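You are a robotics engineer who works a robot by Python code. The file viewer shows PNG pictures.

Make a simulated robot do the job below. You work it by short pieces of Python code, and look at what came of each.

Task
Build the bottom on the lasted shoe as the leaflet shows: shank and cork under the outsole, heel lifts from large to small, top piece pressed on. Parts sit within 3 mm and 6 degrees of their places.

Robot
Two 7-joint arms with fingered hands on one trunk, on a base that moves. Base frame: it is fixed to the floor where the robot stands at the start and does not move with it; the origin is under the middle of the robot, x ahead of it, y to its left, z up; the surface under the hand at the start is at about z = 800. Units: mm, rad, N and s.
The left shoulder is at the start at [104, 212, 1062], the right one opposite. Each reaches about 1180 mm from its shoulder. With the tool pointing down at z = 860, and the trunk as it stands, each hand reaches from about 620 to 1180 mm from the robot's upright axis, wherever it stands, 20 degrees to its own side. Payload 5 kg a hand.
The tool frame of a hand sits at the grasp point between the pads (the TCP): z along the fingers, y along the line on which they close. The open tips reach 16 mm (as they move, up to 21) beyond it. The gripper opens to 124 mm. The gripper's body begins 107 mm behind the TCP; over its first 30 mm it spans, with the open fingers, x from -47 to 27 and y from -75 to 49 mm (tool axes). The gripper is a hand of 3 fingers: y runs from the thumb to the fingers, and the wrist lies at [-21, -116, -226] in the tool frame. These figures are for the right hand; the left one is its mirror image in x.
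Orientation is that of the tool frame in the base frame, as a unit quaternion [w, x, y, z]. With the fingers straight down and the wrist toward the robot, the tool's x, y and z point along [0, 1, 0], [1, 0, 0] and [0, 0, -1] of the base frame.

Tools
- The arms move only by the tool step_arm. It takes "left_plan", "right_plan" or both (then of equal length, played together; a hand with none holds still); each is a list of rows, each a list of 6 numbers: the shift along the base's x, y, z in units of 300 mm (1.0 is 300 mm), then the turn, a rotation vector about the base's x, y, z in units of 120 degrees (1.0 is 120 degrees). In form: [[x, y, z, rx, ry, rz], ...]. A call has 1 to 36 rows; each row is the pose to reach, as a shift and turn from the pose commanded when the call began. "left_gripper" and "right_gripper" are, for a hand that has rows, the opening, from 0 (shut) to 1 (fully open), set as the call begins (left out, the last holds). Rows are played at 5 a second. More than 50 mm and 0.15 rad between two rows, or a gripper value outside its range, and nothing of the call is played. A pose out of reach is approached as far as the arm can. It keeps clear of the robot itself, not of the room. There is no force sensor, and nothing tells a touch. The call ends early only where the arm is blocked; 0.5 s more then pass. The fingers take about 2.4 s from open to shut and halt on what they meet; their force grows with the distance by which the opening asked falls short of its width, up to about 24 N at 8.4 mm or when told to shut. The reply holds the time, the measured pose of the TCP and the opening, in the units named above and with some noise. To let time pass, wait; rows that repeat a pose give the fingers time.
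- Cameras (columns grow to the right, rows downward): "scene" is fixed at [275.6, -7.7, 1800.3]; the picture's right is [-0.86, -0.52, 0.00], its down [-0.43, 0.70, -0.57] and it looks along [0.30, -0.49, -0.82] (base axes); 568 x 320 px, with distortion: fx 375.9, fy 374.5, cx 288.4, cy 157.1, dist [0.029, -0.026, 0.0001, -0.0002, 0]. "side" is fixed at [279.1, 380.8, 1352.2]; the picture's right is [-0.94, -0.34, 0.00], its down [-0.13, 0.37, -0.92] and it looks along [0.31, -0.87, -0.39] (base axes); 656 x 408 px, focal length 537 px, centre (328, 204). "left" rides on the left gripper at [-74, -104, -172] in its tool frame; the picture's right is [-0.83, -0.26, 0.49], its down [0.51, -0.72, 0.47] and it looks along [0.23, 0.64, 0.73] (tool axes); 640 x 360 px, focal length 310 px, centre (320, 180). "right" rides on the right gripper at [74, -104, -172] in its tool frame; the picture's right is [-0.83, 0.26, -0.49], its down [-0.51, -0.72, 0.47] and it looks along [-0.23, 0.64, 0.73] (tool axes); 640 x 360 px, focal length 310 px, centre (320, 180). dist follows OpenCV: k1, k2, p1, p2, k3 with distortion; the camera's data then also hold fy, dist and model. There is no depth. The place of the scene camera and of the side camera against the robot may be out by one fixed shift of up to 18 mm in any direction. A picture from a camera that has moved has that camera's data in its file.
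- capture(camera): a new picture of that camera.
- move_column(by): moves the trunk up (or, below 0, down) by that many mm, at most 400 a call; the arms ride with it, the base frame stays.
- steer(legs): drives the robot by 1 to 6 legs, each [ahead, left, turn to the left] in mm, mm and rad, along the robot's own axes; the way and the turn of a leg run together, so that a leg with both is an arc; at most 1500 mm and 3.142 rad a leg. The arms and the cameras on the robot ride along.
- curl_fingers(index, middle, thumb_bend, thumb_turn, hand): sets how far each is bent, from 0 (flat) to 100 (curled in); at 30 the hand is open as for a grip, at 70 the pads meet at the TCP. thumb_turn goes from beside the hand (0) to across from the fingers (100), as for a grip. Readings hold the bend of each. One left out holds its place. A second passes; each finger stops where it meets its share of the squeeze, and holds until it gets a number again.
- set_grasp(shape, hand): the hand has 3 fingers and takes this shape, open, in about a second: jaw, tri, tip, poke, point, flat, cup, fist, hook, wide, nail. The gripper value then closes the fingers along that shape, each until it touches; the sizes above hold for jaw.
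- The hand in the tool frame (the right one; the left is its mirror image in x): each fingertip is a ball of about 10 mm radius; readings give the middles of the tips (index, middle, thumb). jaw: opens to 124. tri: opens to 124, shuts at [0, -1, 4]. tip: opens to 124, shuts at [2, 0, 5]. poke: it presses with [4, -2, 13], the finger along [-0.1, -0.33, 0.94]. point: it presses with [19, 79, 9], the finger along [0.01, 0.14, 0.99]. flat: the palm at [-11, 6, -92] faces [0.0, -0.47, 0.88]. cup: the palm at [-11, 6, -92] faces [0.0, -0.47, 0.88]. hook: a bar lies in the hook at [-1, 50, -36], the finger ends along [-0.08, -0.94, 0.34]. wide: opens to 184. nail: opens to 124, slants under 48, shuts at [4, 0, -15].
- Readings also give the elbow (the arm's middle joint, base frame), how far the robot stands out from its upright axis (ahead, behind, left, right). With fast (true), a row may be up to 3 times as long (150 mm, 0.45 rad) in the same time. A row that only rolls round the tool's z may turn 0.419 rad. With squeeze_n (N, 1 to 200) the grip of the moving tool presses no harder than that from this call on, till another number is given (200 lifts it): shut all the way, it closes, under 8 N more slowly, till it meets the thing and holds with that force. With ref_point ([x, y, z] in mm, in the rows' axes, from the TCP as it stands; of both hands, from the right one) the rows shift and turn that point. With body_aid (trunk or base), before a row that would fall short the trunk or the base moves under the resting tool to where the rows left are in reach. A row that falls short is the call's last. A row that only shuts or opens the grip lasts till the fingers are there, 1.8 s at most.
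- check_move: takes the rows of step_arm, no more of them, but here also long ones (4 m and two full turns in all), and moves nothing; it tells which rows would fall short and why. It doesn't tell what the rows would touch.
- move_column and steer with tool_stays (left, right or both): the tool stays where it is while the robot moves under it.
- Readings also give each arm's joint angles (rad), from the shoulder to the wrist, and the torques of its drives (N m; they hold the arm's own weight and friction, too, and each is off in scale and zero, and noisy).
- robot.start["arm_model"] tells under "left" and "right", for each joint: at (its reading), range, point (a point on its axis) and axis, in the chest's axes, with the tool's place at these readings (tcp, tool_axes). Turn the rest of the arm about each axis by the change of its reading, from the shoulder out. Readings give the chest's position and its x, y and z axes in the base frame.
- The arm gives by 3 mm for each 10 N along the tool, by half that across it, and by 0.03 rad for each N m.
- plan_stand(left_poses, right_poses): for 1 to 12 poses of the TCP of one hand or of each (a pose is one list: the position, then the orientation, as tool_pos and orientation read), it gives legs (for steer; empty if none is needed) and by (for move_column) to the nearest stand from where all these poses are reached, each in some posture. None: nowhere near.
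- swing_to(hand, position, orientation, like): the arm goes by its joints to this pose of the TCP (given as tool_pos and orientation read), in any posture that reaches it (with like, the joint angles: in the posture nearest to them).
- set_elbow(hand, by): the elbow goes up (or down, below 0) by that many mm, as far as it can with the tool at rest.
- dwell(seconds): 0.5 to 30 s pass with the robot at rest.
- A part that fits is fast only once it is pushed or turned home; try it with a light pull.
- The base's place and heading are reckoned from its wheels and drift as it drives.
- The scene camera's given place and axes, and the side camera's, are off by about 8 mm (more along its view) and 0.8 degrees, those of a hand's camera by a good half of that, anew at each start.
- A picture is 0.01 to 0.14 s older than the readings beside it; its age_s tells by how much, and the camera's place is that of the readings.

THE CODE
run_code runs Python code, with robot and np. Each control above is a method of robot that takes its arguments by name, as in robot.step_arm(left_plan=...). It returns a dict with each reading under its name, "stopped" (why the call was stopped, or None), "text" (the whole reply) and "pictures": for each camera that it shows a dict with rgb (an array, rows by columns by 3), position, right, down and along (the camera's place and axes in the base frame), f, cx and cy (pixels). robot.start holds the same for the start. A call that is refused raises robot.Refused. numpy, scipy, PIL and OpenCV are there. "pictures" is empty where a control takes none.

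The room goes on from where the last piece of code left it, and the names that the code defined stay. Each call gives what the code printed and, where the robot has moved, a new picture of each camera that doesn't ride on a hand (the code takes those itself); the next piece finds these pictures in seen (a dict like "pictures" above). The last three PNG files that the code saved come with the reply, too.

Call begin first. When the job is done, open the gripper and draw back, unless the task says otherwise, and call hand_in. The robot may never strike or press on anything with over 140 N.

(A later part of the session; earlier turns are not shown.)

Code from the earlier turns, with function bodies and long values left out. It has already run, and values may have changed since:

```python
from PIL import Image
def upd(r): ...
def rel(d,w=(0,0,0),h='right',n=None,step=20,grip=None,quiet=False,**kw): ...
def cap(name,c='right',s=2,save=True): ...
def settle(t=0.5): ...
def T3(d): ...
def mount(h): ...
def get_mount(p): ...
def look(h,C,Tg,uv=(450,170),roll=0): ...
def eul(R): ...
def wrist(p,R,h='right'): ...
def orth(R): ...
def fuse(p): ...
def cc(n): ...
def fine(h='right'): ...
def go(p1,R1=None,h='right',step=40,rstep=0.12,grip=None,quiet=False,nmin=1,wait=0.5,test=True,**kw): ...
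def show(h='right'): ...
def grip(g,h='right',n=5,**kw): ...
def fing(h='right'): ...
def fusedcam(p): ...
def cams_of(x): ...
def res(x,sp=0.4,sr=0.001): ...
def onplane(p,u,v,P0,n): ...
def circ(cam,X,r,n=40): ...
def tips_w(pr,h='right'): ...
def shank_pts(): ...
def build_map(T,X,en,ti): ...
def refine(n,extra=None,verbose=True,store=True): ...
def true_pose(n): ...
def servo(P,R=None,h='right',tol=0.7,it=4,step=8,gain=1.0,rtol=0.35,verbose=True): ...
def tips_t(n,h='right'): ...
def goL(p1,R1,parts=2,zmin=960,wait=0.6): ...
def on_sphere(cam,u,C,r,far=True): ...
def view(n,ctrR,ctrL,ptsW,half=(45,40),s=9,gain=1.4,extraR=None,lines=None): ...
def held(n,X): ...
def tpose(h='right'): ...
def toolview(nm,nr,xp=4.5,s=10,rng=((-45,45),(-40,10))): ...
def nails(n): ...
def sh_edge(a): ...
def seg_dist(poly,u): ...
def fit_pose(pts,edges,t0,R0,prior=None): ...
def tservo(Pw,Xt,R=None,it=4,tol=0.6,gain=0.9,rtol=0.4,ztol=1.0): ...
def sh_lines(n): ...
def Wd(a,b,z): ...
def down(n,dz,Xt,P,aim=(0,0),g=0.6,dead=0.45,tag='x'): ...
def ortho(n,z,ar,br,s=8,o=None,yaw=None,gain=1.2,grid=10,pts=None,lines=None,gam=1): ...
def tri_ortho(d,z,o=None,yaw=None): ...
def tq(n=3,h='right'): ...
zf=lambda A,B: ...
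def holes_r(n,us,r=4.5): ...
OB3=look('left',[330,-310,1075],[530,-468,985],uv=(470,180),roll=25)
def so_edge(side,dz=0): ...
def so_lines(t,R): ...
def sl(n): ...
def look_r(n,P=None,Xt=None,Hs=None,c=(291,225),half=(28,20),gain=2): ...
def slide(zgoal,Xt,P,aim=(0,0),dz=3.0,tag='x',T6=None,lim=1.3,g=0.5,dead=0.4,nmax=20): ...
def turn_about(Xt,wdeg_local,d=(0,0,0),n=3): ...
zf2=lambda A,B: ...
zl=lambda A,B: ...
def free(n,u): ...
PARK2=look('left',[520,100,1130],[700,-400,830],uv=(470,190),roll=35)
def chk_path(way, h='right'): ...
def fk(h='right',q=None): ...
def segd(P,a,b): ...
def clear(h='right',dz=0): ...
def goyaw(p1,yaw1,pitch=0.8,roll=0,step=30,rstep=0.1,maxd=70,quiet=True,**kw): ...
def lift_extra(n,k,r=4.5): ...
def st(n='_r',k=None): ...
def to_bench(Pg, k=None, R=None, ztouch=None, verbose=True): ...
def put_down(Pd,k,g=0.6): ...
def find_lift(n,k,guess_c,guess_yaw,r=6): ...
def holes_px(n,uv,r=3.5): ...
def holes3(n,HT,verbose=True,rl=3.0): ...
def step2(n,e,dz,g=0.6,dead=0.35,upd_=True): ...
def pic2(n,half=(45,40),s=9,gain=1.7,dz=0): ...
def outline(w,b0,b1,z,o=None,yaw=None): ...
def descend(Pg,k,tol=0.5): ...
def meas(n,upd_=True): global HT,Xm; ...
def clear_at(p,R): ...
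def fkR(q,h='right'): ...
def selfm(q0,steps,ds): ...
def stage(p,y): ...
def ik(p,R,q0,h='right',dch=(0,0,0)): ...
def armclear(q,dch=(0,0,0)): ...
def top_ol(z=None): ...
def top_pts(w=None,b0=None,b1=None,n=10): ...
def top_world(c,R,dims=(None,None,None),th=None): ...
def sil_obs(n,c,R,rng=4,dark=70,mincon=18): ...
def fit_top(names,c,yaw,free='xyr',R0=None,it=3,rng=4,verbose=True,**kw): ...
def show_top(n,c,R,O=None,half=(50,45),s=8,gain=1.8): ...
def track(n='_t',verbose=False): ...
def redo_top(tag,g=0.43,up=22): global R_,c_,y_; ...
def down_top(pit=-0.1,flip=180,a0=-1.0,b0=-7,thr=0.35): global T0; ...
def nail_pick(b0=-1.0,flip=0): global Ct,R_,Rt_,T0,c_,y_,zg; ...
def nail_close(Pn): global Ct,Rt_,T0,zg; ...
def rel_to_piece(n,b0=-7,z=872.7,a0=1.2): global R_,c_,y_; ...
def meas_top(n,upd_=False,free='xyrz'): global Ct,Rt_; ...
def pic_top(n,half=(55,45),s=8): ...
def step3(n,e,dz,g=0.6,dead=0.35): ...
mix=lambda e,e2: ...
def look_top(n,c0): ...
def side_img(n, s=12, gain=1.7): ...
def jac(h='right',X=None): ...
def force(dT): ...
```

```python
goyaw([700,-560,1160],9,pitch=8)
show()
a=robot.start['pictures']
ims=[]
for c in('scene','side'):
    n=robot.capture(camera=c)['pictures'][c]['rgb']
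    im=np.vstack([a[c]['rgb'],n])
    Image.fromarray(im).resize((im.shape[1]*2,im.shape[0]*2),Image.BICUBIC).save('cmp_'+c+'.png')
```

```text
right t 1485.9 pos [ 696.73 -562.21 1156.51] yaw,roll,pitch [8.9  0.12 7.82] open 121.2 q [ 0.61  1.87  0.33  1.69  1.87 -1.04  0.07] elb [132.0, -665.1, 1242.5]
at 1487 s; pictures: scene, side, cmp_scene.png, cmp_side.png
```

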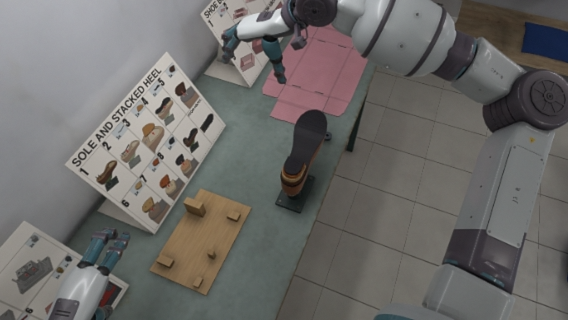

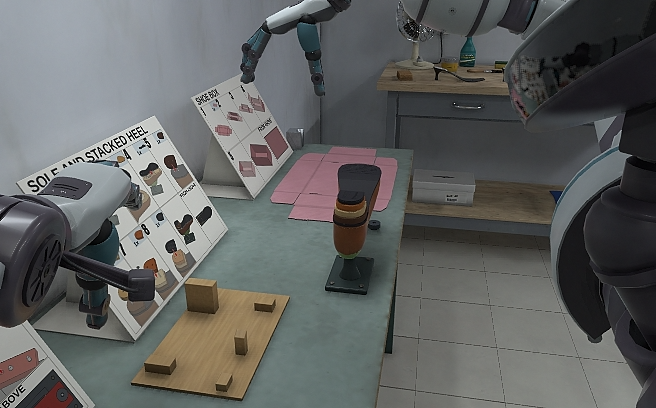

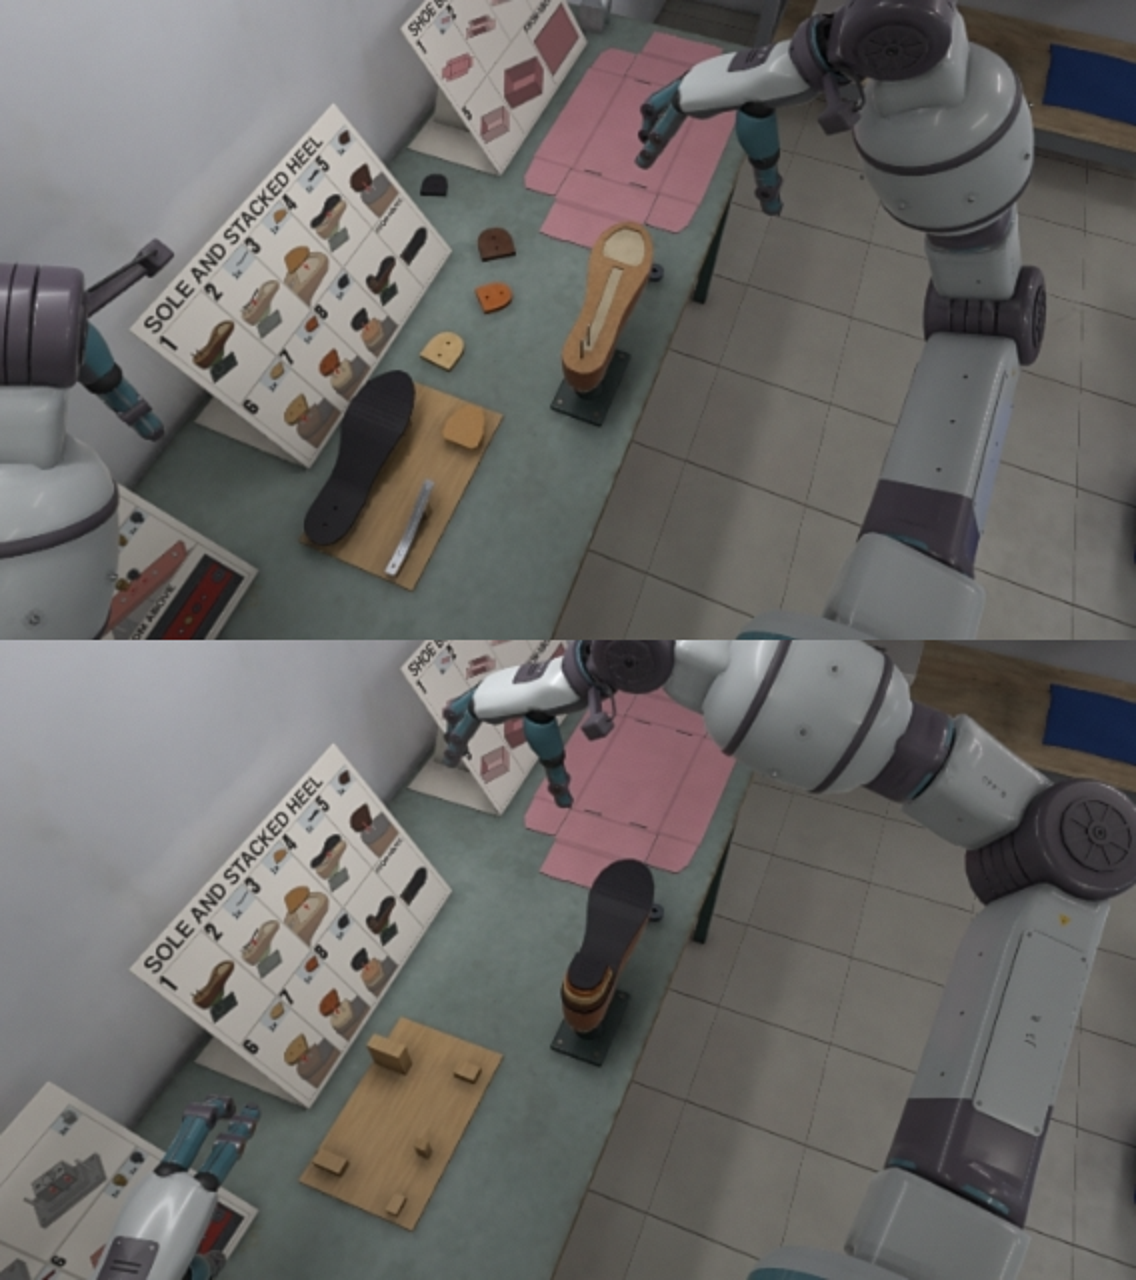

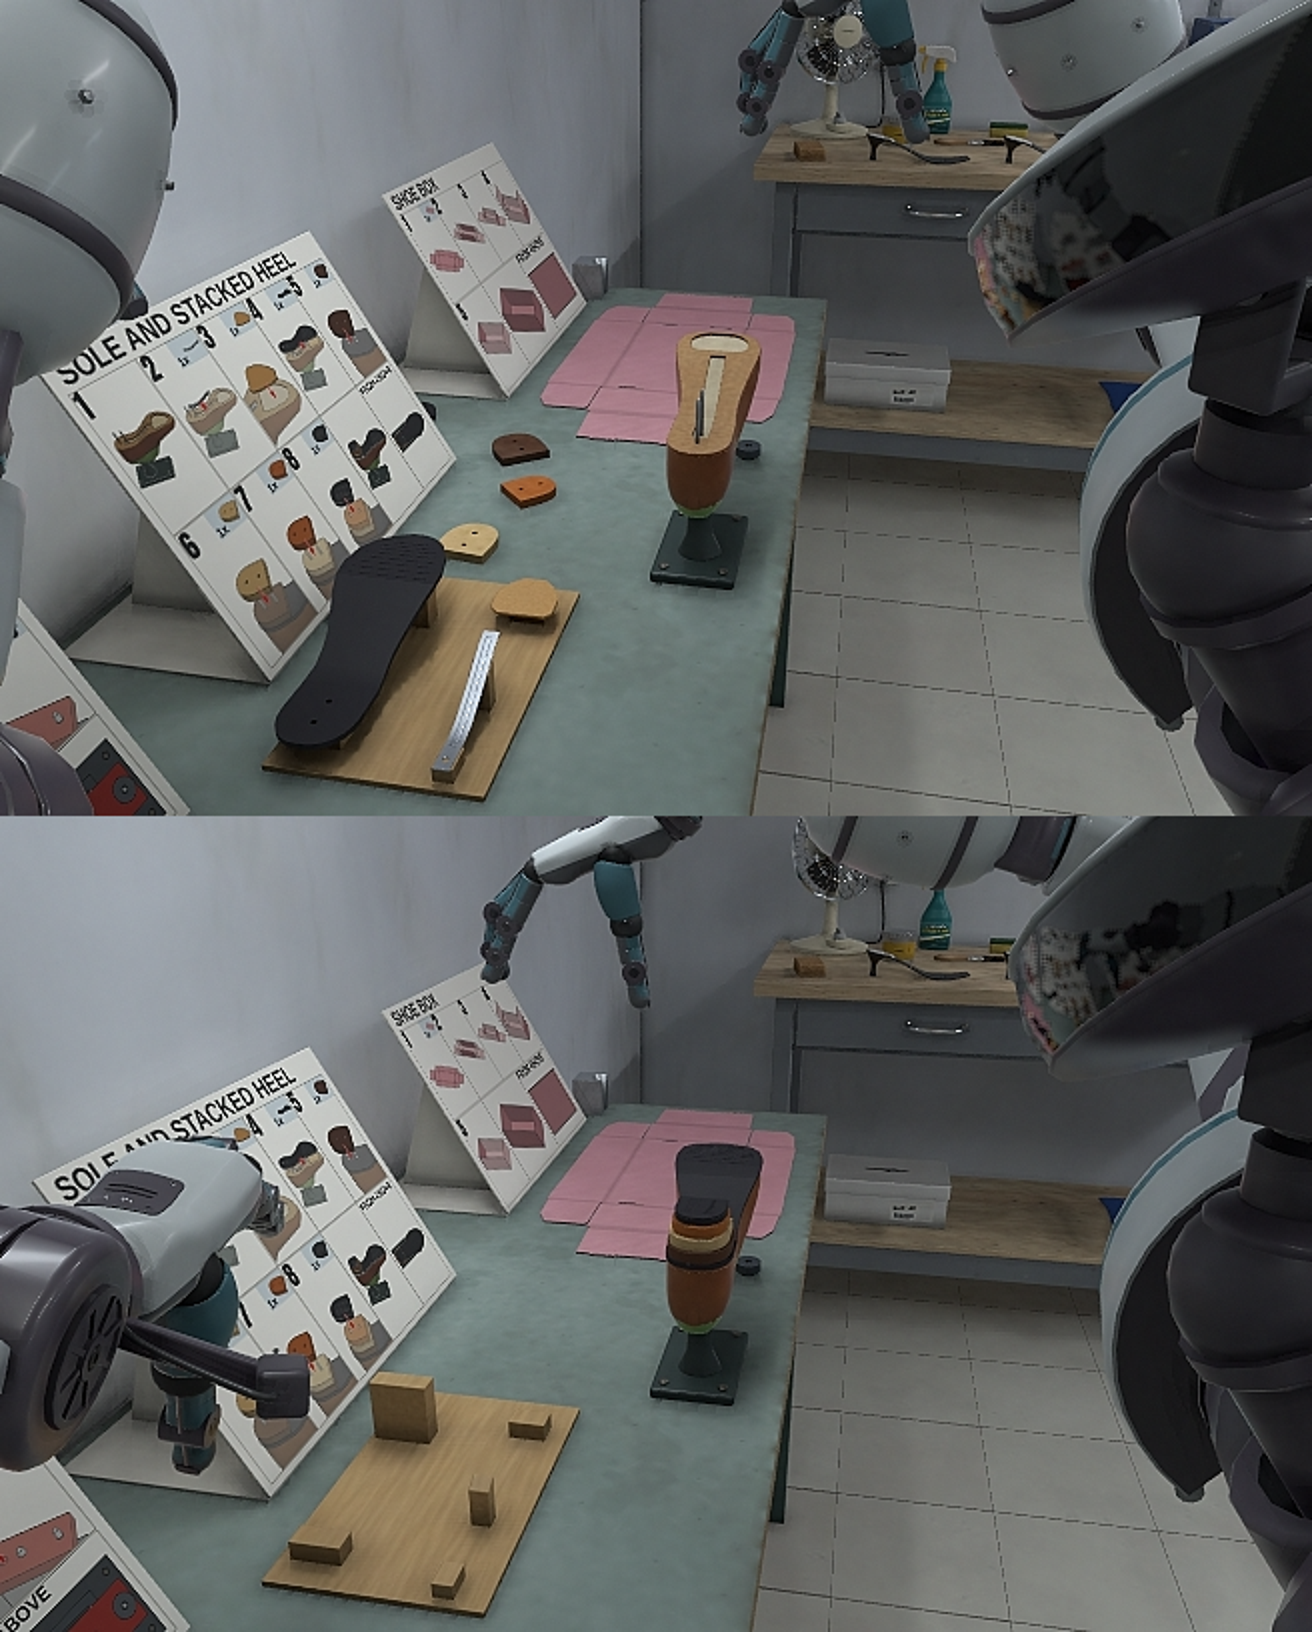

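Request:
hand_in()

```text
Handed in.
```

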